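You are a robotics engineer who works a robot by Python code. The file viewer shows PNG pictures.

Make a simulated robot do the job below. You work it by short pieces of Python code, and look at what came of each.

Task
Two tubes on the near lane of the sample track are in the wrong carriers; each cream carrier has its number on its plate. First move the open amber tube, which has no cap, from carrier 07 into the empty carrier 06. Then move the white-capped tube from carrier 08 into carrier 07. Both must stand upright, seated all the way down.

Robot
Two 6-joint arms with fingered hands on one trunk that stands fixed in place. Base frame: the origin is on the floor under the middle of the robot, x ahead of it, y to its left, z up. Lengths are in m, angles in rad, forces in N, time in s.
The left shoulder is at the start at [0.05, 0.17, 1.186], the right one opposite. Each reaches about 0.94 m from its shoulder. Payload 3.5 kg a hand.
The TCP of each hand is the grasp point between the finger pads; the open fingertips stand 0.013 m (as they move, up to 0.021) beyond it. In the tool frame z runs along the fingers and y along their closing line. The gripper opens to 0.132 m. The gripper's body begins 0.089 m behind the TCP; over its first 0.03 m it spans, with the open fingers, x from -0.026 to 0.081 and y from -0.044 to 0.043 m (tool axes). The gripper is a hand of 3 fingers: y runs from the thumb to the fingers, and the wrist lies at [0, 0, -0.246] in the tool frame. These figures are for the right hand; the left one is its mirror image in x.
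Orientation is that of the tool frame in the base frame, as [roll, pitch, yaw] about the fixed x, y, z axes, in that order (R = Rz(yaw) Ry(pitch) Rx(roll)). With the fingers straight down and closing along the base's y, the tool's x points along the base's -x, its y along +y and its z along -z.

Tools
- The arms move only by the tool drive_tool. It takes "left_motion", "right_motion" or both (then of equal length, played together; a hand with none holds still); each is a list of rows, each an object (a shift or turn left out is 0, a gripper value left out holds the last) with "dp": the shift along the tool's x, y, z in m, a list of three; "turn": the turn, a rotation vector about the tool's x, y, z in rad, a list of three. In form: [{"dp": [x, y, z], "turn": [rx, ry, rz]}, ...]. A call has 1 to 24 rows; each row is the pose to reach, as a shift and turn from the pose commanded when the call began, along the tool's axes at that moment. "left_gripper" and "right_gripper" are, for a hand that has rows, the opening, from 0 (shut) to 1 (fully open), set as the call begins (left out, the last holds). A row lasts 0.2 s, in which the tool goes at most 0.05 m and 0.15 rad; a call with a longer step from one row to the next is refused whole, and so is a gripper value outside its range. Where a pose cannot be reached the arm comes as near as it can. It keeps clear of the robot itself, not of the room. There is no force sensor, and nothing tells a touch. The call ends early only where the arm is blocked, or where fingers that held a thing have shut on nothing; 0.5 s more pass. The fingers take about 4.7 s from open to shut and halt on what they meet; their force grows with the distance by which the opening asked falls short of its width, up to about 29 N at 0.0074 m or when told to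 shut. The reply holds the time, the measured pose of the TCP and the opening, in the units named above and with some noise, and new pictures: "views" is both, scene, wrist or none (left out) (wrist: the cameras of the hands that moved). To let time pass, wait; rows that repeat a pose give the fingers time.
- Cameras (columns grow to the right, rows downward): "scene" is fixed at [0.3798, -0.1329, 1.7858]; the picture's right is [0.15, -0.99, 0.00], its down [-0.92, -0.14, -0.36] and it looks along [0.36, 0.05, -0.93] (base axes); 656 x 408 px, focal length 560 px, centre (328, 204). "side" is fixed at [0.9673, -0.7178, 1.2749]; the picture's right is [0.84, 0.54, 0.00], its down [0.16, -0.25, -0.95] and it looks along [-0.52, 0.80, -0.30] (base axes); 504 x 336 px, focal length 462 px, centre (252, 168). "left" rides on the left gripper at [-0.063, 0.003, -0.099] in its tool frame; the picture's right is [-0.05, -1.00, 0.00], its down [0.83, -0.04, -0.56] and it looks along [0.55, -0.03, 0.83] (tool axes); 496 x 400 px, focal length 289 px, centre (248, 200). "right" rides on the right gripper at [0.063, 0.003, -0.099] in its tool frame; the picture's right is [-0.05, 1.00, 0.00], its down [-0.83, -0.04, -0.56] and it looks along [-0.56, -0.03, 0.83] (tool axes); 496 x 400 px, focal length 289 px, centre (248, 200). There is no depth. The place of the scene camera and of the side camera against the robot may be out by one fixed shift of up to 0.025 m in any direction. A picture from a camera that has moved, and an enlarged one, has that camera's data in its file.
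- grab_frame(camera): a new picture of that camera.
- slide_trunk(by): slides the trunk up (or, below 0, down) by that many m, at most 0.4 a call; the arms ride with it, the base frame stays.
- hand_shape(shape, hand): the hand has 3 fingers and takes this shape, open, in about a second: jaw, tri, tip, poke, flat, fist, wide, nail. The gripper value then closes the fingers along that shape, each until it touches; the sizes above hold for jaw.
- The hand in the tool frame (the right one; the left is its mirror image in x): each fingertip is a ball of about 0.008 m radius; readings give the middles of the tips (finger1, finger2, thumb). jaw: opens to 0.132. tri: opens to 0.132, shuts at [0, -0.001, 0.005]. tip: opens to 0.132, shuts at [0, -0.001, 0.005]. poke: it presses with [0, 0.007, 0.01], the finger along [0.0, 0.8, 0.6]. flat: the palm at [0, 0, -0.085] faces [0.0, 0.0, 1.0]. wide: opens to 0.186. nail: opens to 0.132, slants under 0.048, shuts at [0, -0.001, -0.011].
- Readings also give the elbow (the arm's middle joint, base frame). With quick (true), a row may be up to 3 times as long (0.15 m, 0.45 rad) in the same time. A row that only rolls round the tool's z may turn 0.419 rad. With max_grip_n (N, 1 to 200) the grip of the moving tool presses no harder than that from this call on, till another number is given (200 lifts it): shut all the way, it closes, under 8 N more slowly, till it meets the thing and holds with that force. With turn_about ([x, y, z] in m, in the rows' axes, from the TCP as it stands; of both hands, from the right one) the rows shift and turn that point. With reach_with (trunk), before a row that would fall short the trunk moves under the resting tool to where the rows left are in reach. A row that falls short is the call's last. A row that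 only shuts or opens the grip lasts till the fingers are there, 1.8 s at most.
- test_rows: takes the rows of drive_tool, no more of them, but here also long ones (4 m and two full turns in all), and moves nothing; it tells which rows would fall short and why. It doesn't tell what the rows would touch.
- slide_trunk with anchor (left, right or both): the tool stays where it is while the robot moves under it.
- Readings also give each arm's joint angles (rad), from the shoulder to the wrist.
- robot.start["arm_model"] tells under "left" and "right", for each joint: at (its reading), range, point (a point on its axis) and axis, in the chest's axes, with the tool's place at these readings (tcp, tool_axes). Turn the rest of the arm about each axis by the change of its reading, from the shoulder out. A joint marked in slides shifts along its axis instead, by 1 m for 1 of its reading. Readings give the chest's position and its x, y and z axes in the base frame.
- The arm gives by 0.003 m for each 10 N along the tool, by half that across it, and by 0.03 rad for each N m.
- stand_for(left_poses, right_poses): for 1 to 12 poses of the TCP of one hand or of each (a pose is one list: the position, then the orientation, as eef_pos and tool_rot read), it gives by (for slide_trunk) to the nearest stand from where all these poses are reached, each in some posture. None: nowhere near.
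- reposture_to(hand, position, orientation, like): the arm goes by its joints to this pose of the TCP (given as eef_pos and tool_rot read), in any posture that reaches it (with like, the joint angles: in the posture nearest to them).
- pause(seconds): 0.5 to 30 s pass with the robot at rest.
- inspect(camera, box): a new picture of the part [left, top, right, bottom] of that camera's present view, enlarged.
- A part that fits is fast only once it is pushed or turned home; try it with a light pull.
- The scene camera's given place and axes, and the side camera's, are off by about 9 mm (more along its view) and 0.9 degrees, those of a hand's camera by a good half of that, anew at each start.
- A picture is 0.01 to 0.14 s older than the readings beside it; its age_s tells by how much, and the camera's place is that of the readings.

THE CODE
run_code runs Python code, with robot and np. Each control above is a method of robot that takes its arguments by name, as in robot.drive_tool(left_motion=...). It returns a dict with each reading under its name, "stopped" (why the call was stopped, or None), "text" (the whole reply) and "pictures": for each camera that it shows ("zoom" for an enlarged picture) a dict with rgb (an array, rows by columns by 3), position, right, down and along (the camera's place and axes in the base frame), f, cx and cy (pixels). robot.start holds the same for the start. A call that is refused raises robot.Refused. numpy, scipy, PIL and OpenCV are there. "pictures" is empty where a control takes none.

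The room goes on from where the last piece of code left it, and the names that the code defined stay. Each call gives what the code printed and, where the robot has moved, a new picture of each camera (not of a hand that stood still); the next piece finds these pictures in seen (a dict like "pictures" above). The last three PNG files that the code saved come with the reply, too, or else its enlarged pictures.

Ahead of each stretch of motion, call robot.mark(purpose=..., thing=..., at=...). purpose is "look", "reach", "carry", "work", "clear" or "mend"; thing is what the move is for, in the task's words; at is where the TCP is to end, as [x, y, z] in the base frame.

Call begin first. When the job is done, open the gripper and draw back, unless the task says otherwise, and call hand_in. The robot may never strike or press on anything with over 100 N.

Request:
begin()

```text
The code runs in /workdir/runs/start0.
t: 0.0
left_eef_pos: [0.5507, 0.1463, 1.1767]
left_tool_rot: [-3.141, 0.004, -3.142]
left_finger_gap: 0.1316
left_shape: jaw
left_fingertips: [[-0.0119, 0.0731, 0.0051], [0.012, 0.0749, 0.0044], [0.0006, -0.0753, 0.0041]]
left_joint angles: [-0.045, 2.016, 0.0, 0.134, 0.0, -2.011, 1.616]
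left_elbow: [0.4604, 0.1511, 1.3802]
right_eef_pos: [0.5619, -0.3654, 1.1493]
right_tool_rot: [-3.141, 0.0, -3.141]
right_finger_gap: 0.1319
right_shape: jaw
right_fingertips: [[0.0118, 0.0745, 0.0051], [-0.0128, 0.0744, 0.0044], [-0.0001, -0.0749, 0.0045]]
right_joint angles: [0.363, 1.941, 0.0, 0.168, 0.0, -1.939, -1.936]
right_elbow: [0.4728, -0.3341, 1.3617]
trunk travel left (down, up): [-0.671, 0.039]
chest position: [0.0, -0.0001, 1.1864]
chest axes: [[1.0, 0.0, -0.0001], [0.0, 1.0, 0.0002], [0.0001, -0.0002, 1.0]]
at 0 s; pictures: scene, right, left, side
```

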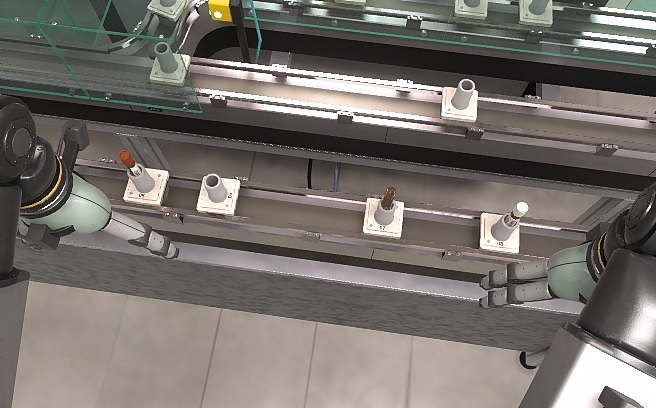

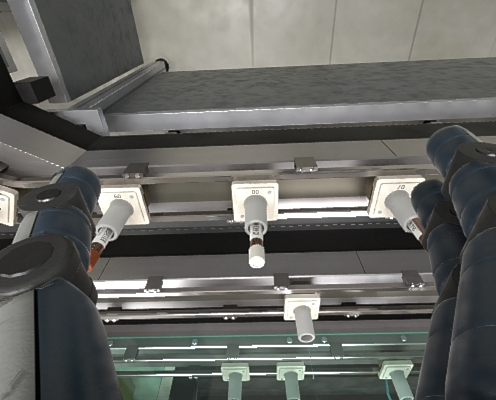

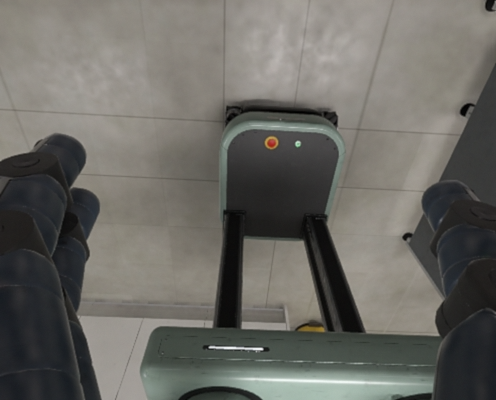

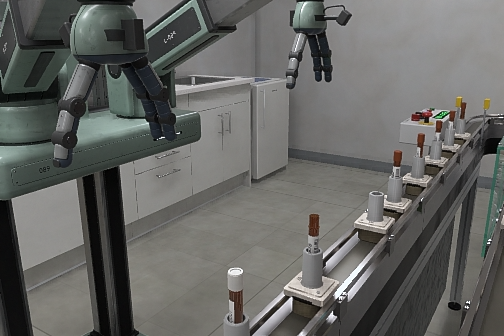

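```python
import pprint
from PIL import Image
s=robot.start
print({k:v for k,v in s.items() if k not in('pictures','text','arm_model')})
pprint.pprint(s['arm_model'])
for k,p in s['pictures'].items():
    print(k,{a:b for a,b in p.items() if a!='rgb'})
z1=robot.inspect(camera='scene',box=[340,160,560,280])
z2=robot.inspect(camera='scene',box=[100,130,280,240])
z3=robot.inspect(camera='side',box=[200,160,440,336])
print(z1['text'])
```

```text
{'stopped': None, 't': 0.0, 'left_eef_pos': [0.5507, 0.1463, 1.1767], 'left_tool_rot': [-3.141, 0.004, -3.142], 'left_finger_gap': 0.1316, 'left_shape': 'jaw', 'left_fingertips': [[-0.0119, 0.0731, 0.0051], [0.012, 0.0749, 0.0044], [0.0006, -0.0753, 0.0041]], 'left_joint angles': [-0.045, 2.016, 0.0, 0.134, 0.0, -2.011, 1.616], 'left_elbow': [0.4604, 0.1511, 1.3802], 'right_eef_pos': [0.5619, -0.3654, 1.1493], 'right_tool_rot': [-3.141, 0.0, -3.141], 'right_finger_gap': 0.1319, 'right_shape': 'jaw', 'right_fingertips': [[0.0118, 0.0745, 0.0051], [-0.0128, 0.0744, 0.0044], [-0.0001, -0.0749, 0.0045]], 'right_joint angles': [0.363, 1.941, 0.0, 0.168, 0.0, -1.939, -1.936], 'right_elbow': [0.4728, -0.3341, 1.3617], 'trunk travel left (down, up)': [-0.671, 0.039], 'chest position': [0.0, -0.0001, 1.1864], 'chest axes': [[1.0, 0.0, -0.0001], [0.0, 1.0, 0.0002], [0.0001, -0.0002, 1.0]]}
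{'left': {'at': [-0.04468, 2.01498, 0.00017, 0.13439, 0.0, -2.0101, 1.61548],
          'axis': [[-0.0001, 0.0002, 1.0],
                   [-0.0446, -0.999, 0.0002],
                   [0.0, 0.0, 0.0],
                   [0.902, -0.0402, 0.4299],
                   [-0.902, 0.0402, -0.4299],
                   [-0.0446, -0.999, 0.0002],
                   [-0.0051, 0.0004, 1.0]],
          'point': [[0.0498, 0.1703, -0.1293],
                    [0.0498, 0.1703, 0.0007],
                    [0.3204, 0.1582, 0.1296],
                    [0.4596, 0.152, 0.196],
                    [0.4596, 0.152, 0.196],
                    [0.5498, 0.148, 0.239],
                    [0.5502, 0.148, 0.174]],
          'range': [[-1.8675, 1.8675],
                    [0.66323, 2.40855],
                    [0.0, 0.0],
                    [0.0, 0.27925],
                    [-2.86234, 2.86234],
                    [-2.00713, 2.00713],
                    [-3.00197, 3.00197]],
          'slides': [False, False, False, True, False, False, False],
          'tcp': [0.5511, 0.1479, -0.0074],
          'tool_axes': [[-1.0, 0.0, -0.0051],
                        [0.0, 1.0, -0.0004],
                        [0.0051, -0.0004, -1.0]]},
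 'right': {'at': [0.3639, 1.94028, 0.0, 0.16668, -0.00017, -1.93924, -1.93522],
           'axis': [[0.0001, -0.0002, -1.0],
                    [-0.3558, -0.9345, 0.0002],
                    [0.0, 0.0, 0.0],
                    [0.8714, -0.3317, 0.3613],
                    [0.8714, -0.3317, 0.3613],
                    [-0.3559, -0.9345, 0.0004],
                    [0.0011, -0.0008, -1.0]],
           'point': [[0.0498, -0.1697, -0.1292],
                     [0.0498, -0.1697, 0.0008],
                     [0.3113, -0.2692, 0.1091],
                     [0.474, -0.3312, 0.1766],
                     [0.474, -0.3312, 0.1766],
                     [0.5611, -0.3643, 0.2127],
                     [0.5612, -0.3644, 0.1477]],
           'range': [[-1.8675, 1.8675],
                     [0.66323, 2.40855],
                     [0.0, 0.0],
                     [0.0, 0.27925],
                     [-2.86234, 2.86234],
                     [-2.00713, 2.00713],
                     [-3.00197, 3.00197]],
           'slides': [False, False, False, True, False, False, False],
           'tcp': [0.5614, -0.3645, -0.0336],
           'tool_axes': [[-1.0, -0.0005, -0.0011],
                         [-0.0005, 1.0, -0.0008],
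                         [0.0011, -0.0008, -1.0]]}}
scene {'position': array([ 0.3798, -0.1329,  1.7858]), 'right': array([ 0.1503, -0.9886,  0.    ]), 'down': array([-0.9206, -0.14  , -0.3647]), 'along': array([ 0.3605,  0.0548, -0.9311]), 'f': 560.5, 'cx': 328.0, 'cy': 204.0, 'age_s': 0.096}
right {'position': array([ 0.4985, -0.3621,  1.2498]), 'right': array([ 5.100e-02,  9.987e-01, -4.000e-04]), 'down': array([ 0.8304, -0.0422,  0.5557]), 'along': array([ 0.5549, -0.0288, -0.8315]), 'f': 289.3, 'cx': 248.0, 'cy': 200.0, 'age_s': 0.084}
left {'position': array([0.614 , 0.1518, 1.2757]), 'right': array([ 5.260e-02, -9.986e-01,  1.000e-04]), 'down': array([-0.8341, -0.0439,  0.5499]), 'along': array([-0.5491, -0.029 , -0.8352]), 'f': 289.3, 'cx': 248.0, 'cy': 200.0, 'age_s': 0.093}
side {'position': array([ 0.9673, -0.7178,  1.2749]), 'right': array([0.8394, 0.5435, 0.    ]), 'down': array([ 0.1615, -0.2494, -0.9548]), 'along': array([-0.5189,  0.8015, -0.2971]), 'f': 461.6, 'cx': 252.0, 'cy': 168.0, 'age_s': 0.089}
2.98 times; it has an f, cx and cy of its own
at 0 s; pictures: 002_zoom.png, 003_zoom.png, 004_zoom.png
```

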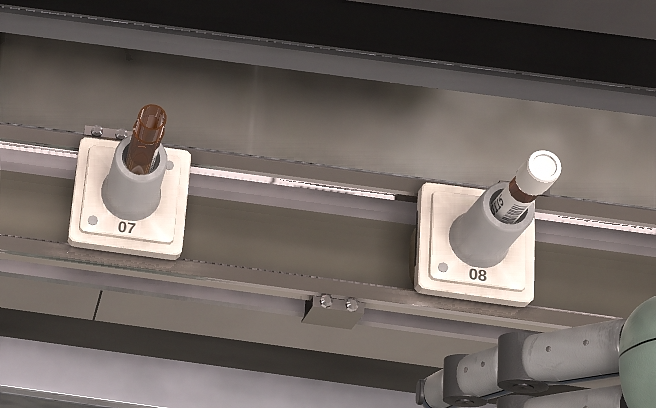

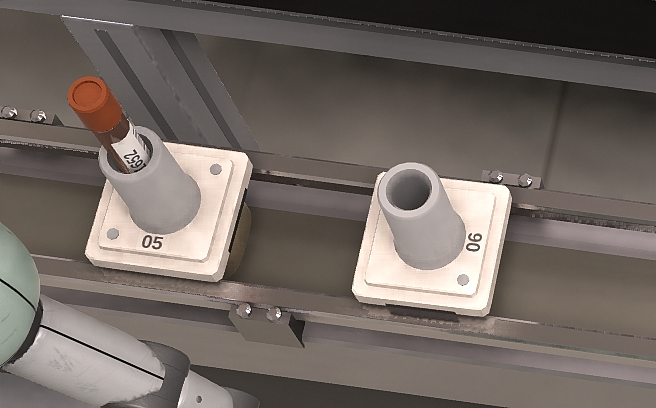

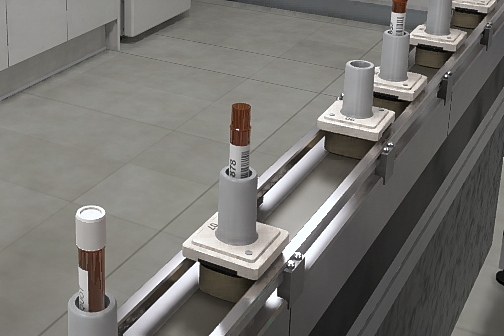

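```python
Z={}
def zoom(name,cam,box):
    r=robot.inspect(camera=cam,box=box); p=r['pictures']['zoom']; Z[name]=p
    Image.fromarray(p['rgb']).save(name+'.png'); print(name,p['rgb'].shape,p['f'],p['cx'],p['cy']); return p
zoom('sc07','scene',[340,180,436,240])
zoom('sc08','scene',[456,195,552,255])
zoom('sc06','scene',[170,162,266,222])
```

```text
sc07 (408, 656, 3) 3811.3 -80.0 163.2
sc08 (408, 656, 3) 3811.3 -868.8 61.2
sc06 (408, 656, 3) 3811.3 1076.0 285.6
at 0 s; pictures: sc07.png, sc08.png, sc06.png
```

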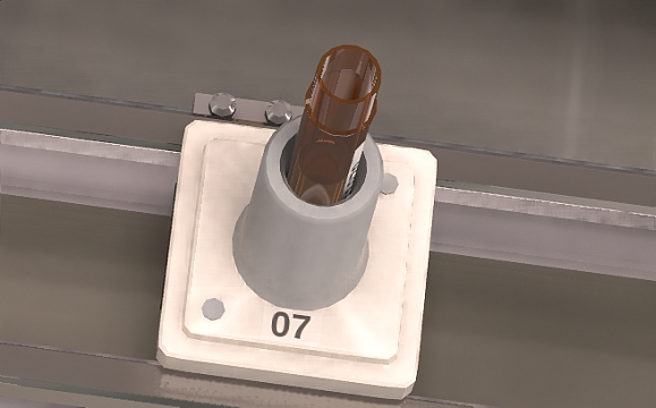

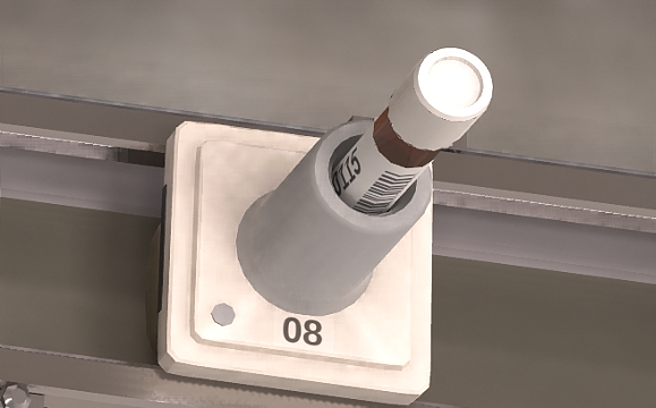

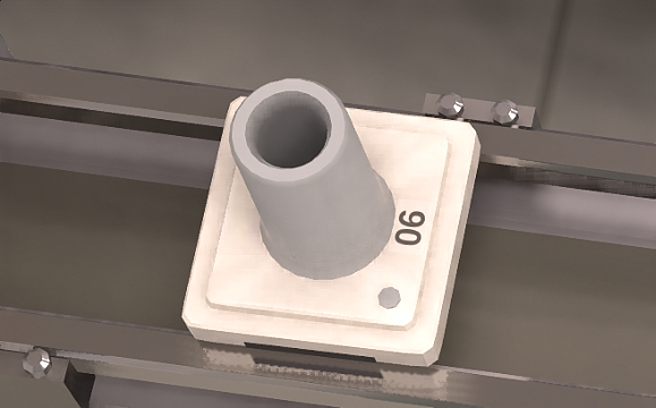

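```python
zoom('sd07','side',[237,205,387,305+10])
zoom('sd08','side',[190,260,295,336])
zoom('sd06','side',[330,180,420,240])
```

```text
sd07 (336, 504, 3) 1409.9 68.7 -113.0
sd08 (336, 504, 3) 2040.7 294.0 -406.7
sd06 (336, 504, 3) 2584.8 -436.8 -67.2
at 0 s; pictures: sd07.png, sd08.png, sd06.png
```

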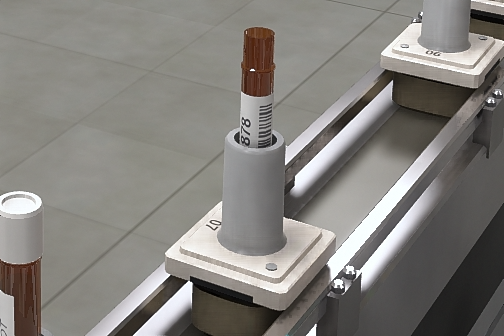

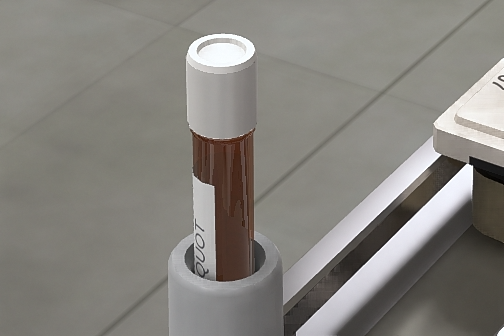

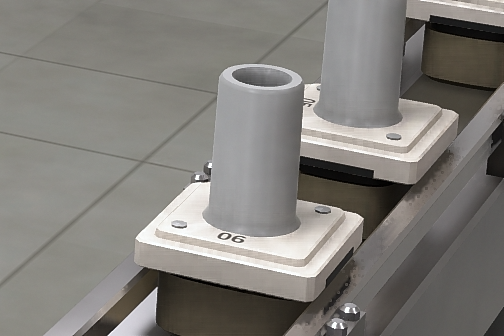

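```python
zoom('r08','right',[196,175,320,275])
zoom('r07','right',[346,165,458,255])
zoom('r09','right',[60,175,184,275])
```

```text
r08 (400, 496, 3) 1157.3 208.0 100.0
r07 (400, 496, 3) 1281.3 -434.0 155.7
r09 (400, 496, 3) 1157.3 752.0 100.0
at 0 s; pictures: r08.png, r07.png, r09.png
```

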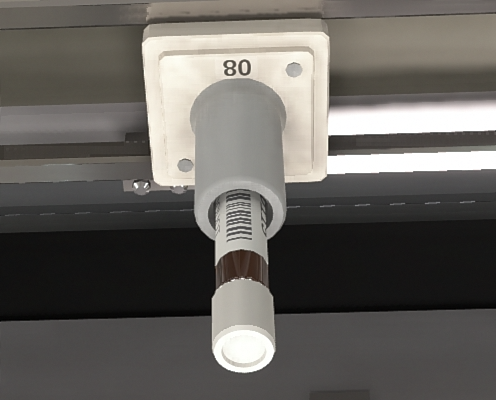

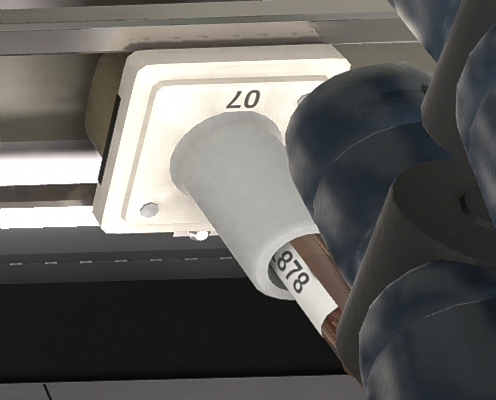

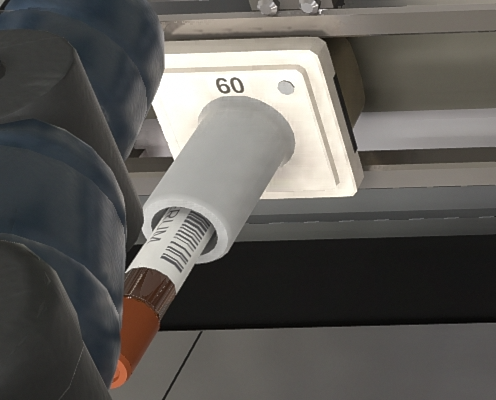

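```python
from scipy.spatial.transform import Rotation as Rot
from PIL import ImageDraw
def ray(p,u,v):
    d=p['along']+p['right']*(u-p['cx'])/p['f']+p['down']*(v-p['cy'])/p['f']
    return np.array(p['position']),d/np.linalg.norm(d)
def proj(p,X):
    d=np.array(X)-p['position']; z=d@p['along']
    return np.array([p['cx']+p['f']*(d@p['right'])/z,p['cy']+p['f']*(d@p['down'])/z])
def tri(obs):
    A=np.zeros((3,3));b=np.zeros(3);R=[]
    for p,u,v in obs:
        o,d=ray(p,u,v);M=np.eye(3)-np.outer(d,d);A+=M;b+=M@o;R.append((o,M))
    X=np.linalg.solve(A,b)
    return X.round(4),[round(float(np.linalg.norm(M@(X-o))),4) for o,M in R]
pts={
'cap08':[('sc08',454,83),('sd08',222,50),('r08',244,349)],
'sock08':[('sc08',375,172),('sd08',226,258),('r08',240,210)],
'riv08a':[('sc08',223,314),('r08',294,69)],
'top07':[('sc07',349,73),('sd07',259,32)],
'sock07':[('sc07',325,166),('sd07',255,140),('r07',291,262)],
'riv07a':[('sc07',213,308)],
'riv07b':[('sc07',388,184),('sd07',271,267),('r07',149,210)],
'sock06':[('sc06',288,129),('sd06',261,77)],
'riv06a':[('sc06',389,297),('sd06',179,223)],
}
for k,o in pts.items():
    if len(o)>1:
        print(k,tri([(Z[n],u,v) for n,u,v in o]))
        if len(o)>2:
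            for i,j in((0,1),(0,2),(1,2)): print('    ',o[i][0],o[j][0],tri([(Z[n],u,v) for n,u,v in (o[i],o[j])]))
def Rm(r): return Rot.from_euler('xyz',r).as_matrix()
def tips(st,h): return [np.array(st[h+'_eef_pos'])+Rm(st[h+'_tool_rot'])@np.array(t) for t in st[h+'_fingertips']]
def overlay(p,P,name,rad=0.008,sc=1):
    im=Image.fromarray(p['rgb']); im=im.resize((im.width*sc,im.height*sc),Image.LANCZOS); d=ImageDraw.Draw(im)
    for X in P:
        u,v=proj(p,X)*sc; r=sc*p['f']*rad/((np.array(X)-p['position'])@p['along'])
        d.ellipse([u-r,v-r,u+r,v+r],outline='red')
    im.save(name)
p=zoom('t1','side',[30,90,200,190]); overlay(p,tips(s,'right'),'t1.png')
p=zoom('t2','scene',[460,255,556,315]); overlay(p,tips(s,'right'),'t2.png')
overlay(s['pictures']['right'],tips(s,'right'),'t3.png',sc=2)
```

```text
cap08 (array([ 0.7171, -0.366 ,  1.0297]), [0.0069, 0.003, 0.0063])
     sc08 sd08 (array([ 0.7148, -0.3662,  1.0255]), [0.0038, 0.0038])
     sc08 r08 (array([ 0.7016, -0.3623,  1.0514]), [0.002, 0.002])
     sd08 r08 (array([ 0.7221, -0.3662,  1.0305]), [0.0028, 0.0028])
sock08 (array([ 0.7178, -0.3662,  0.972 ]), [0.0071, 0.0026, 0.0061])
     sc08 sd08 (array([ 0.7154, -0.3666,  0.9681]), [0.0039, 0.0039])
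     sc08 r08 (array([ 0.7012, -0.3621,  0.9989]), [0.0023, 0.0023])
     sd08 r08 (array([ 0.7222, -0.3658,  0.9728]), [0.0026, 0.0026])
riv08a (array([ 0.6818, -0.3431,  0.9539]), [0.0045, 0.0045])
top07 (array([ 0.7147, -0.1751,  1.0202]), [0.0039, 0.0039])
sock07 (array([ 0.7183, -0.1773,  0.9716]), [0.0093, 0.0029, 0.0087])
     sc07 sd07 (array([ 0.7146, -0.1751,  0.9656]), [0.0042, 0.0042])
     sc07 r07 (array([ 0.7107, -0.1801,  0.9841]), [0.0078, 0.0078])
     sd07 r07 (array([ 0.7235, -0.1794,  0.9745]), [0.0038, 0.0038])
riv07b (array([ 0.7368, -0.1946,  0.9208]), [0.0097, 0.0035, 0.0093])
     sc07 sd07 (array([ 0.7334, -0.1934,  0.914 ]), [0.0046, 0.0046])
     sc07 r07 (array([ 0.7255, -0.1976,  0.9403]), [0.0073, 0.0073])
     sd07 r07 (array([ 0.7422, -0.1953,  0.9232]), [0.0046, 0.0046])
sock06 (array([0.7135, 0.1071, 0.9632]), [0.004, 0.004])
riv06a (array([0.6944, 0.0878, 0.9114]), [0.0047, 0.0047])
t1 (336, 504, 3) 1368.4 658.2 251.0
t2 (408, 656, 3) 3811.3 -896.0 -346.8
at 0 s; pictures: t1.png, t2.png, t3.png
```

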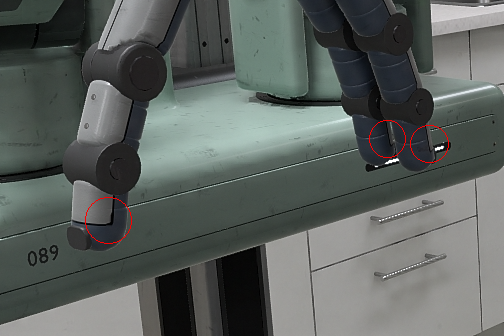

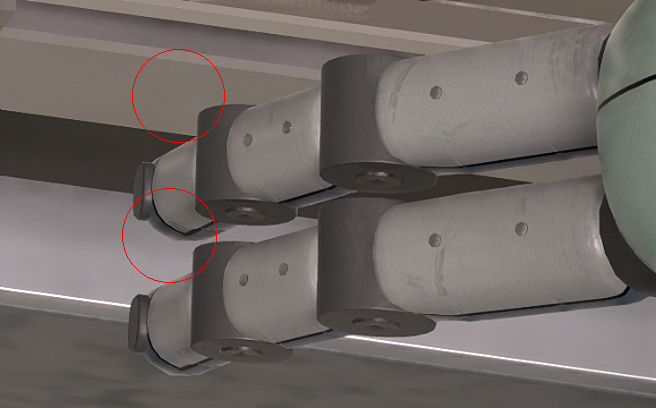

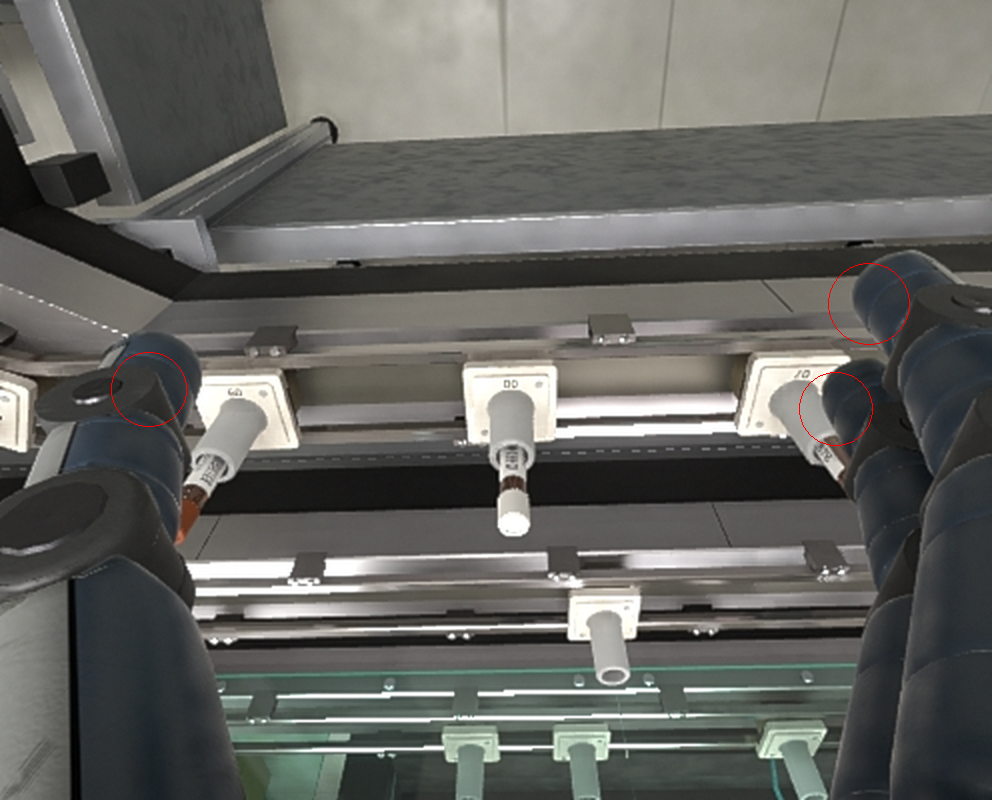

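```python
p=zoom('t4','side',[265,35,355,95]); overlay(p,tips(s,'left'),'t4.png')
p=zoom('t5','scene',[110,210,206,270]); overlay(p,tips(s,'left'),'t5.png')
p=zoom('t6','side',[125,100,200,150]); overlay(p,tips(s,'right'),'t6.png')
R0=np.diag([-1.,1,-1])
def ori(lean,yaw): return Rot.from_euler('z',yaw,degrees=True).as_matrix()@Rot.from_euler('y',-lean,degrees=True).as_matrix()@R0
def eul(R): return Rot.from_matrix(R).as_euler('xyz').tolist()
def row(p0,Ra,p,R): return {'dp':(Ra.T@(np.array(p)-p0)).tolist(),'turn':Rot.from_matrix(Ra.T@R).as_rotvec().tolist()}
p0=np.array(s['right_eef_pos']);Ra=Rm(s['right_tool_rot'])
for lean in (0,8,10,12):
    P=[([0.72,-0.177,1.07],0),([0.72,-0.177,1.0],0),([0.72,-0.177,1.075],0),([0.72,0.107,1.075],22),([0.72,0.107,1.0],22),([0.72,0.107,1.075],22),([0.72,-0.366,1.075],-16)]
    r=robot.test_rows(right_motion=[row(p0,Ra,p,ori(lean,y)) for p,y in P])
    print(lean,r['text'])
```

```text
t4 (336, 504, 3) 2584.8 -72.8 744.8
t5 (408, 656, 3) 3811.3 1484.0 -40.8
t6 (336, 504, 3) 3101.8 853.4 457.0
0 right hand would fall short: row 4, 5, 6, 7 (row 4: joint 3 at its end (1 is at the shoulder); short by 0.129 m and 0.175 rad; no clear posture reaches the last pose from here; it does with the tool turned by [-0.07, -0.244, 0.0] rad about the base axes; with reach_with the robot looks for a place from which the rows are in reach)
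right fingertips at the last pose, as now bent (base frame): [[0.729, -0.291, 1.072], [0.752, -0.298, 1.072], [0.699, -0.437, 1.073]]
8 right hand would fall short: row 4, 5, 6 (row 4: joint 3 at its end (1 is at the shoulder); short by 0.013 m and 0.017 rad; another posture of the arm reaches the last pose; with reach_with the robot looks for a place from which the rows are in reach)
right fingertips at the last pose, as now bent (base frame): [[0.729, -0.291, 1.071], [0.752, -0.298, 1.074], [0.7, -0.438, 1.073]]
10 right hand would fall short: row 5, 6 (row 5: the arm would meet the other arm; short by 0.032 m and 0.0 rad; another posture of the arm reaches the last pose; with reach_with the robot looks for a place from which the rows are in reach)
right fingertips at the last pose, as now bent (base frame): [[0.73, -0.291, 1.07], [0.752, -0.298, 1.074], [0.7, -0.438, 1.073]]
12 right hand would fall short: row 5, 6 (row 5: the arm would meet the other arm; short by 0.033 m and 0.0 rad; another posture of the arm reaches the last pose; with reach_with the robot looks for a place from which the rows are in reach)
right fingertips at the last pose, as now bent (base frame): [[0.73, -0.291, 1.07], [0.752, -0.298, 1.075], [0.7, -0.438, 1.073]]
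at 0 s; pictures: scene, side, t4.png, t5.png, t6.png
```

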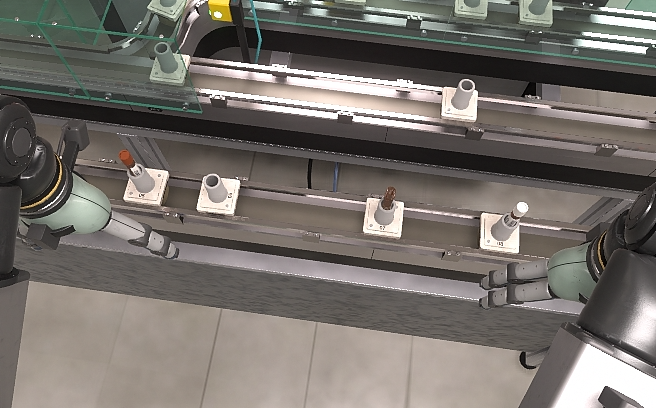

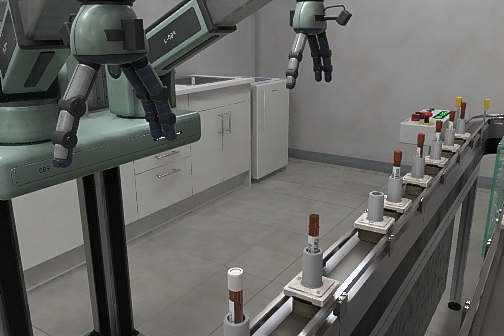

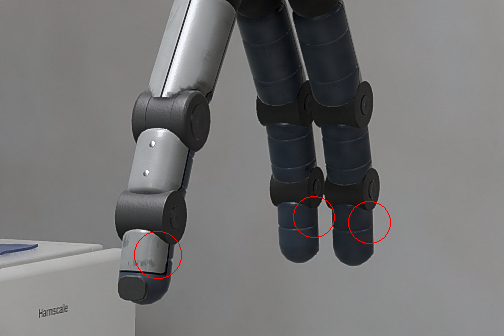

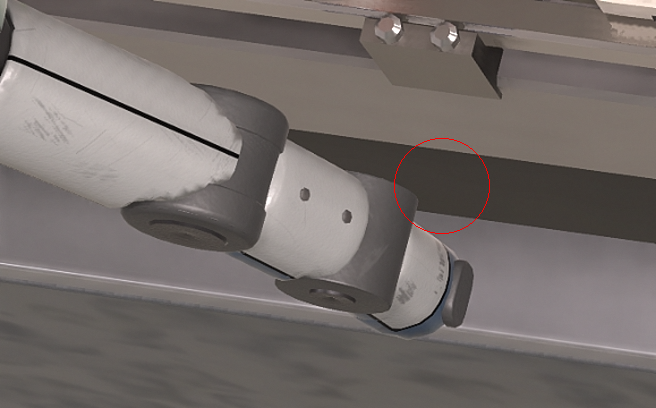

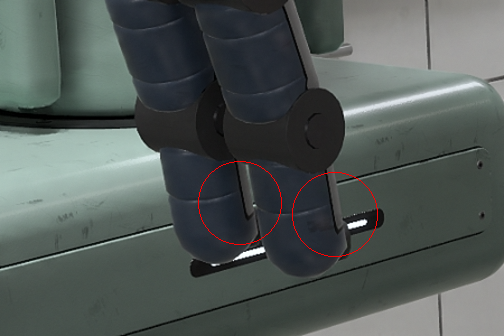

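```python
p=zoom('t7','right',[396,115,496,215]); overlay(p,tips(s,'right'),'t7.png',sc=2)
p=zoom('t8','right',[20,150,120,230]); overlay(p,tips(s,'right'),'t8.png',sc=2)
p=zoom('t9','right',[250,275,350,355])
```

```text
t7 (400, 496, 3) 1157.3 -496.0 340.0
t8 (400, 496, 3) 1435.0 1130.9 249.6
t9 (400, 496, 3) 1435.0 -9.9 -370.4
at 0 s; pictures: t7.png, t8.png, t9.png
```

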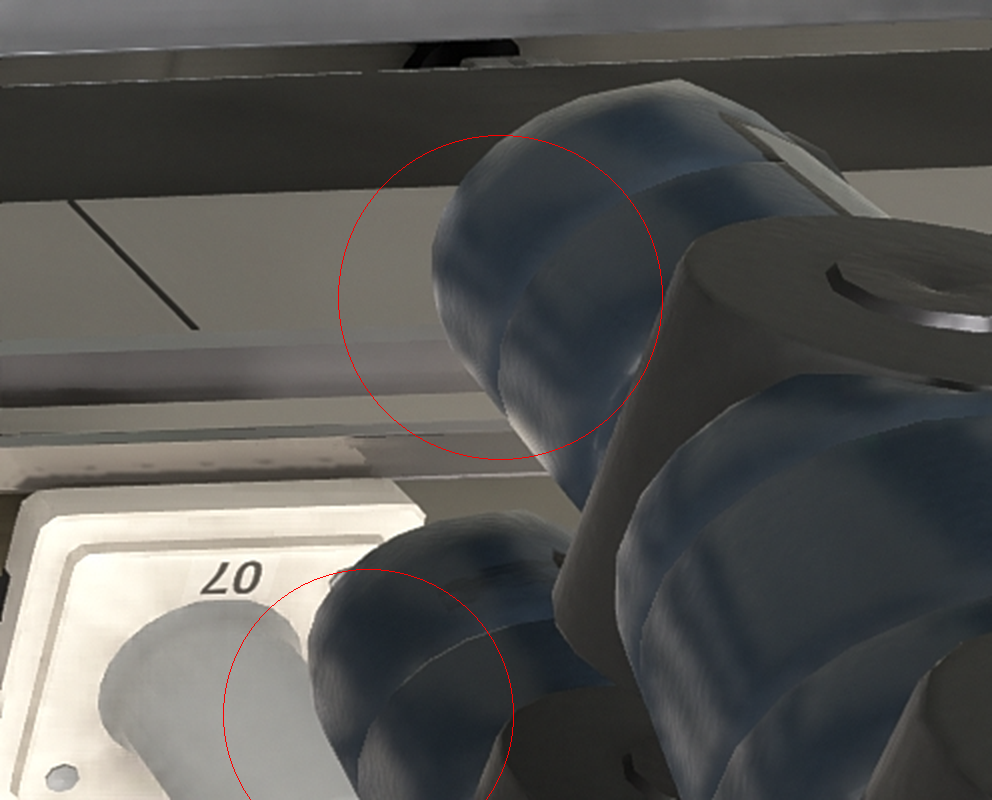

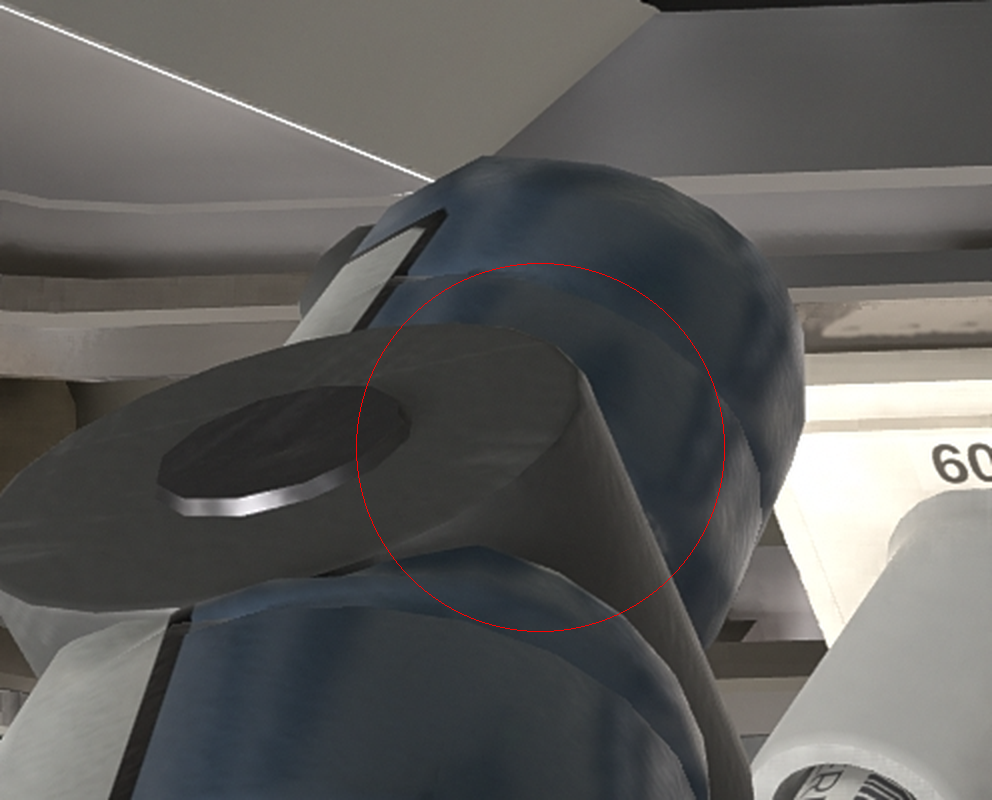

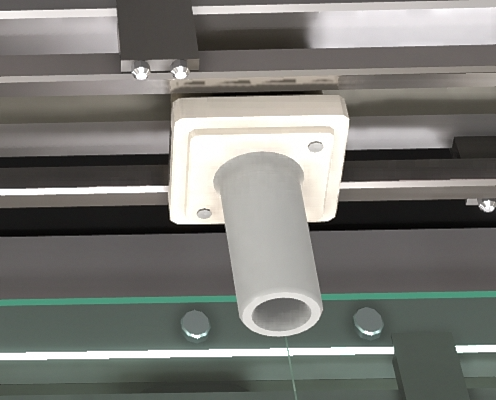

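```python
p=zoom('scF','scene',[412,68,508,128])
p=zoom('sc05','scene',[95,145,191,205])
p=zoom('sd05','side',[350,140,440,200])
```

```text
scF (408, 656, 3) 3811.3 -569.6 924.8
sc05 (408, 656, 3) 3811.3 1586.0 401.2
sd05 (336, 504, 3) 2584.8 -548.8 156.8
at 0 s; pictures: scF.png, sc05.png, sd05.png
```

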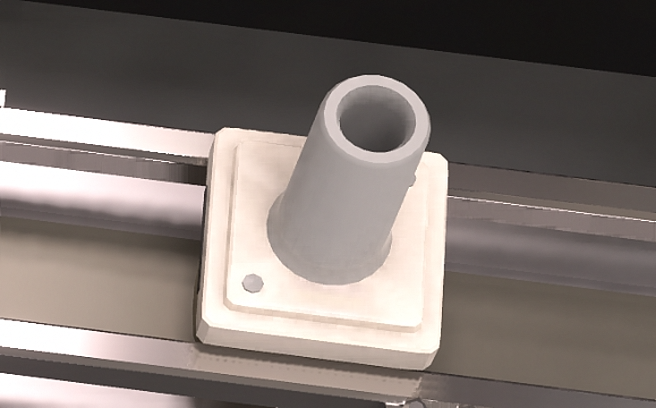

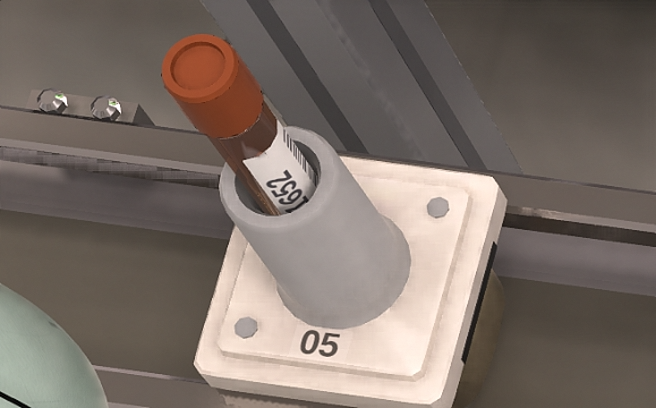

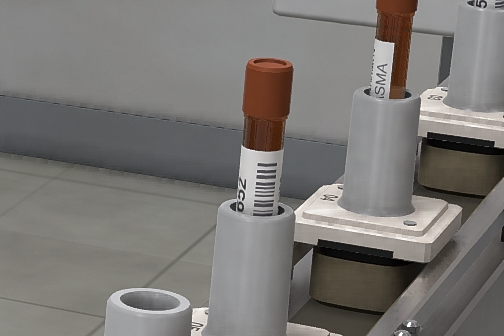

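```python
from scipy.optimize import least_squares
CAM={n:('scene' if n.startswith('sc') else 'side' if n.startswith('sd') else 'right') for n in Z}
CAM.update(t1='side',t2='scene',t4='side',t5='scene',t6='side')
pts.update({
'riv08b':[('r08',185,165)],
'sockF':[('scF',377,118),('t9',281,314)],
'rivFa':[('scF',252,283),('t9',316,147)],
'cap05':[('sc05',199,67),('sd05',269,65)],
'sock05':[('sc05',278,177),('sd05',256,209)],
'riv06b':[('sd06',323,209)],
'riv05a':[('sc05',246,327)],'riv05b':[('sc05',438,207)],
})
TR=tips(s,'right');TL=tips(s,'left')
known=[(TL[2],'t4',144,280),(TL[0],'t4',353,245),(TL[1],'t4',299,243),(TL[2],'t5',410,287),
(TR[0],'t6',212,223),(TR[1],'t6',305,235),(TR[2],'t1',99,226),(TR[1],'t2',194,195),(TR[0],'t2',188,329),
(TR[0],'t7',311,131),(TR[1],'t7',237,332),(TR[2],'t8',278,186)]
def corr(p,c):
    B=np.array([p['right'],p['down'],p['along']]).T
    B2=B@Rot.from_rotvec(c[3:]).as_matrix()
    q=dict(p);q['position']=p['position']+B@c[:3];q['right'],q['down'],q['along']=B2.T
    return q
names=['scene','side','right']
C={n:np.zeros(6) for n in names}
def onz(p,u,v,z):
    o,d=ray(p,u,v);return o+d*(z-o[2])/d[2]
def res_m(p,X,u,v):
    return (proj(p,X)-[u,v])/p['f']*((X-p['position'])@p['along'])
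def BA(verbose=True):
    global C,W
    keys=list(pts)
    x0=np.concatenate([np.zeros(18),[0.97,0.92]]+[tri([(Z[n],u,v) for n,u,v in pts[k]])[0] if len(pts[k])>1 else onz(Z[pts[k][0][0]],*pts[k][0][1:],0.92) for k in keys])
    lab=[]
    def f(x):
        lab.clear()
        c={n:x[6*i:6*i+6] for i,n in enumerate(names)};r=[]
        Q={n:corr(Z[n],c[CAM[n]]) for n in Z}
        for n in names:
            r+=list(c[n][:3]/(0.004 if n=='right' else 0.014))+list(c[n][3:]/(0.007 if n=='right' else 0.012))
        P={k:x[20+3*i:23+3*i] for i,k in enumerate(keys)}
        for k in keys:
            X=P[k]
            for n,u,v in pts[k]:
                e=res_m(Q[n],X,u,v);r+=list(e/0.0005);lab.append((k,n,e))
            if k.startswith('sock'): r.append((X[2]-x[18])/0.0003)
            if k.startswith('riv'): r.append((X[2]-x[19])/0.0003)
            if k.startswith('sock') and 'riv'+k[4:]+'a' in P and 'riv'+k[4:]+'b' in P:
                r+=list(((P['riv'+k[4:]+'a']+P['riv'+k[4:]+'b'])/2-X)[:2]/0.0005)
        for X,n,u,v in known:
            e=res_m(Q[n],X,u,v);r+=list(e/0.001);lab.append(('tip',n,e))
        return np.array(r)
    o=least_squares(f,x0,loss='soft_l1',f_scale=2,x_scale=0.01);x=o.x;f(x)
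    sd=np.sqrt(np.diag(np.linalg.inv(o.jac.T@o.jac)))
    C={n:x[6*i:6*i+6] for i,n in enumerate(names)}
    W={k:x[20+3*i:23+3*i] for i,k in enumerate(keys)}
    for n in names: print(n,C[n].round(4))
    for i,k in enumerate(keys): print(k,W[k].round(4),sd[20+3*i:23+3*i].round(4))
    print([(k,n,(e*1000).round(1).tolist()) for k,n,e in lab if np.abs(e).max()>0.0007])
BA()
```

```text
scene [-0.0045 -0.0075  0.0123  0.0116  0.0092  0.0046]
side [ 0.008   0.0038 -0.005   0.0117 -0.0036  0.0039]
right [-0.0031  0.0035  0.0036  0.0039  0.0017 -0.0135]
cap08 [ 0.7261 -0.366   1.031 ] [0.0011 0.0008 0.0012]
sock08 [ 0.7263 -0.3663  0.9744] [0.0012 0.0009 0.0013]
riv08a [ 0.7071 -0.347   0.924 ] [0.0013 0.001  0.0015]
top07 [ 0.7257 -0.1765  1.0276] [0.001  0.0009 0.0012]
sock07 [ 0.726  -0.1774  0.9743] [0.0011 0.001  0.0013]
riv07a [ 0.7069 -0.1578  0.924 ] [0.0012 0.0011 0.0015]
riv07b [ 0.7447 -0.1956  0.924 ] [0.0013 0.0011 0.0015]
sock06 [0.7248 0.0997 0.9746] [0.0011 0.0016 0.0013]
riv06a [0.7062 0.0802 0.9242] [0.0012 0.0016 0.0014]
riv08b [ 0.7452 -0.3851  0.924 ] [0.0014 0.0011 0.0015]
sockF [ 0.962  -0.2879  0.9745] [0.0022 0.0014 0.0013]
rivFa [ 0.9425 -0.2686  0.9241] [0.0022 0.0014 0.0015]
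cap05 [0.7245 0.2226 1.0303] [0.001  0.0019 0.0013]
sock05 [0.7244 0.2226 0.9744] [0.0012 0.0021 0.0013]
riv06b [0.7435 0.1195 0.9241] [0.0013 0.002  0.0015]
riv05a [0.7053 0.2415 0.924 ] [0.0013 0.0022 0.0015]
riv05b [0.7433 0.2036 0.924 ] [0.0014 0.0021 0.0015]
[('sock08', 'sc08', [-0.4, 0.8]), ('sock08', 'r08', [-0.1, 0.9]), ('sock07', 'r07', [2.2, -0.2]), ('tip', 't4', [-1.2, -0.9]), ('tip', 't4', [-0.1, -1.3]), ('tip', 't6', [0.8, 0.1]), ('tip', 't1', [-0.6, 0.8]), ('tip', 't2', [-0.4, -1.3]), ('tip', 't7', [-0.4, -0.8]), ('tip', 't7', [-0.7, 0.9]), ('tip', 't8', [0.2, -0.8])]
at 0 s; pictures: none, as the robot has not moved
```

```python
G=np.array([0,0.003,0.005]);LEAN=11
def tcp(g,R): return np.array(g)-R@G
cmd={'right':(np.array(s['right_eef_pos']),R0.copy()),'left':(np.array(s['left_eef_pos']),R0.copy())}
R7=ori(LEAN,0);R6=ori(LEAN,20);R8=ori(LEAN,0)
P=[([0.726,-0.177,1.055],R7),([0.726,-0.177,1.0],R7),([0.726,-0.177,1.075],R7),([0.725,0.1,1.075],R6),([0.725,0.1,1.0],R6)]
for dy in (0.08,0.12,0.16):
    r=robot.test_rows(right_motion=[row(*cmd['right'],tcp(p,R),R) for p,R in P],left_motion=[{'dp':[0,dy,0]}]*len(P))
    print(dy,r['text'])
r=robot.grab_frame(camera='side');print(r.keys(),r['text'])
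```

```text
0.08 every row is in reach
left fingertips at the last pose, as now bent (base frame): [[0.563, 0.302, 1.173], [0.539, 0.302, 1.173], [0.551, 0.153, 1.174]]
right fingertips at the last pose, as now bent (base frame): [[0.689, 0.163, 1.0], [0.711, 0.171, 1.004], [0.751, 0.027, 1.003]]
0.12 every row is in reach
left fingertips at the last pose, as now bent (base frame): [[0.563, 0.342, 1.173], [0.539, 0.342, 1.173], [0.551, 0.193, 1.174]]
right fingertips at the last pose, as now bent (base frame): [[0.689, 0.163, 1.0], [0.711, 0.171, 1.004], [0.751, 0.027, 1.003]]
0.16 every row is in reach
left fingertips at the last pose, as now bent (base frame): [[0.563, 0.382, 1.173], [0.539, 0.382, 1.173], [0.551, 0.233, 1.174]]
right fingertips at the last pose, as now bent (base frame): [[0.689, 0.163, 1.0], [0.711, 0.171, 1.004], [0.751, 0.027, 1.003]]
dict_keys(['stopped', 'text', 'taken', 'pictures']) taken
at 0 s; pictures: scene, side
```

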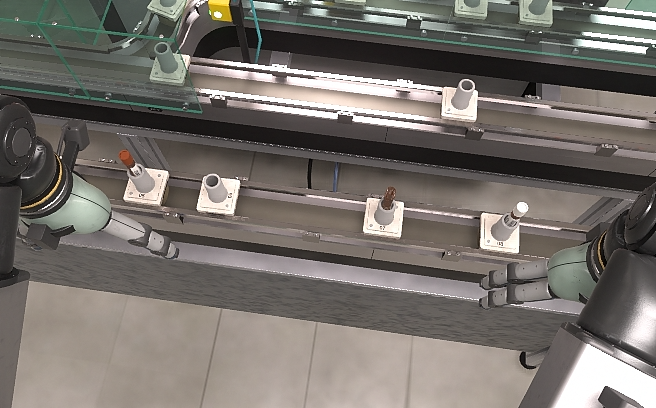

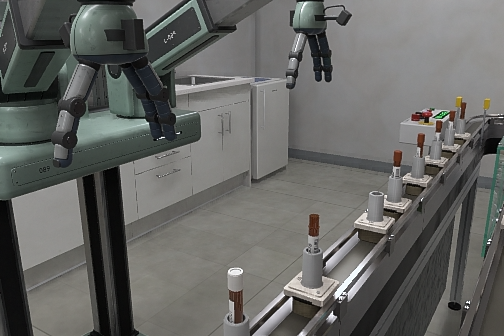

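```python
from scipy.spatial.transform import Slerp
def sm(t): return t*t*(3-2*t)
def interp(Ra,Rb,t): return Ra@Rot.from_rotvec(t*Rot.from_matrix(Ra.T@Rb).as_rotvec()).as_matrix()
LOG=[]
def play(poses,**kw):
    global st
    rows=[row(*cmd['right'],p,R) for p,R in poses]
    st=robot.drive_tool(right_motion=rows,**kw)
    cmd['right']=(np.array(poses[-1][0]),poses[-1][1]);LOG.append((cmd['right'],st))
    print(st['text']);print('stopped',st['stopped'])
    print('err',(np.array(st['right_eef_pos'])-cmd['right'][0]).round(4),Rot.from_matrix(Rm(st['right_tool_rot'])@cmd['right'][1].T).as_rotvec().round(4))
    return st
def bez(P,t):
    P=[np.array(p,float) for p in P]
    while len(P)>1: P=[a*(1-t)+b*t for a,b in zip(P,P[1:])]
    return P[0]
def path(p,R,n,via=()):
    p0,Ra=cmd['right']
    return [(bez([p0,*via,p],sm(i/n)),interp(Ra,R,sm(i/n))) for i in range(1,n+1)]
T=tcp([0.726,-0.177,1.047],R7)
robot.mark(purpose='reach',thing='open amber tube in carrier 07',at=tcp([0.726,-0.177,1.0],R7).tolist())
n=16
play(path(T,R7,n,via=[T+[0,0,0.07]]),right_gripper=0.26,left_motion=[{'dp':[0,0.15*sm(i/n),0]} for i in range(1,n+1)])
def zoomat(name,cam,X,half):
    p=robot.grab_frame(camera=cam)['pictures'][cam];q=corr(p,C[cam]);u,v=proj(q,X);H,Wd=p['rgb'].shape[:2]
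    hw=half;hh=half*H/Wd
    u=min(max(u,hw),Wd-hw);v=min(max(v,hh),H-hh)
    zoom(name,cam,[int(u-hw),int(v-hh),int(u+hw),int(v+hh)]);CAM[name]=cam
    return corr(Z[name],C[cam])
def draw(q,name,balls=(),rings=(),sc=2):
    im=Image.fromarray(q['rgb']); im=im.resize((im.width*sc,im.height*sc),Image.LANCZOS); d=ImageDraw.Draw(im)
    for X in balls:
        u,v=proj(q,X)*sc; r=sc*q['f']*0.008/((np.array(X)-q['position'])@q['along']); d.ellipse([u-r,v-r,u+r,v+r],outline='red')
    for X,r in rings:
        d.line([tuple(proj(q,np.array(X)+[r*np.cos(a),r*np.sin(a),0])*sc) for a in np.linspace(0,2*np.pi,49)],fill='lime')
    im.save(name+'.png')
rg=[(W['top07'],0.0068),(W['sock07'],0.01)]
draw(zoomat('a_r','right',[0.726,-0.177,1.0],124),'a_r',tips(st,'right'),rg)
draw(zoomat('a_s','side',[0.726,-0.177,1.02],90),'a_s',tips(st,'right'),rg)
```

```text
t: 4.5
left_eef_pos: [0.5513, 0.2971, 1.1776]
left_tool_rot: [-3.141, 0.004, -3.142]
left_finger_gap: 0.1316
left_shape: jaw
left_fingertips: [[-0.0119, 0.0731, 0.0051], [0.012, 0.0749, 0.0044], [0.0006, -0.0753, 0.0041]]
left_joint angles: [0.25, 2.004, 0.0, 0.148, 0.002, -2.0, 1.321]
left_elbow: [0.4631, 0.2745, 1.3844]
right_eef_pos: [0.7249, -0.1788, 1.0529]
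right_tool_rot: [3.14, 0.192, 3.137]
right_finger_gap: 0.0342
right_shape: jaw
right_fingertips: [[0.0128, 0.0258, 0.0047], [-0.0117, 0.0251, 0.0049], [-0.0002, -0.0272, 0.0045]]
right_joint angles: [0.016, 1.744, 0.0, 0.216, 0.005, -1.552, -1.583]
right_elbow: [0.5797, -0.1763, 1.2802]
left joints allow a turn about the tool's z of: [4.189, -1.571]
right joints allow a turn about the tool's z of: [4.538, -1.396]
trunk travel left (down, up): [-0.671, 0.039]
chest position: [0.0001, 0.0004, 1.1864]
chest axes: [[1.0, 0.0, -0.0003], [0.0, 1.0, -0.0001], [0.0003, 0.0001, 1.0]]
stopped None
err [-0.0001  0.0012  0.001 ] [ 0.0016 -0.     -0.0043]
a_r (400, 496, 3) 578.6 228.0 362.0
a_s (336, 504, 3) 1292.4 78.4 22.4
at 4 s; pictures: scene, right, left, side, a_r.png, a_s.png
```

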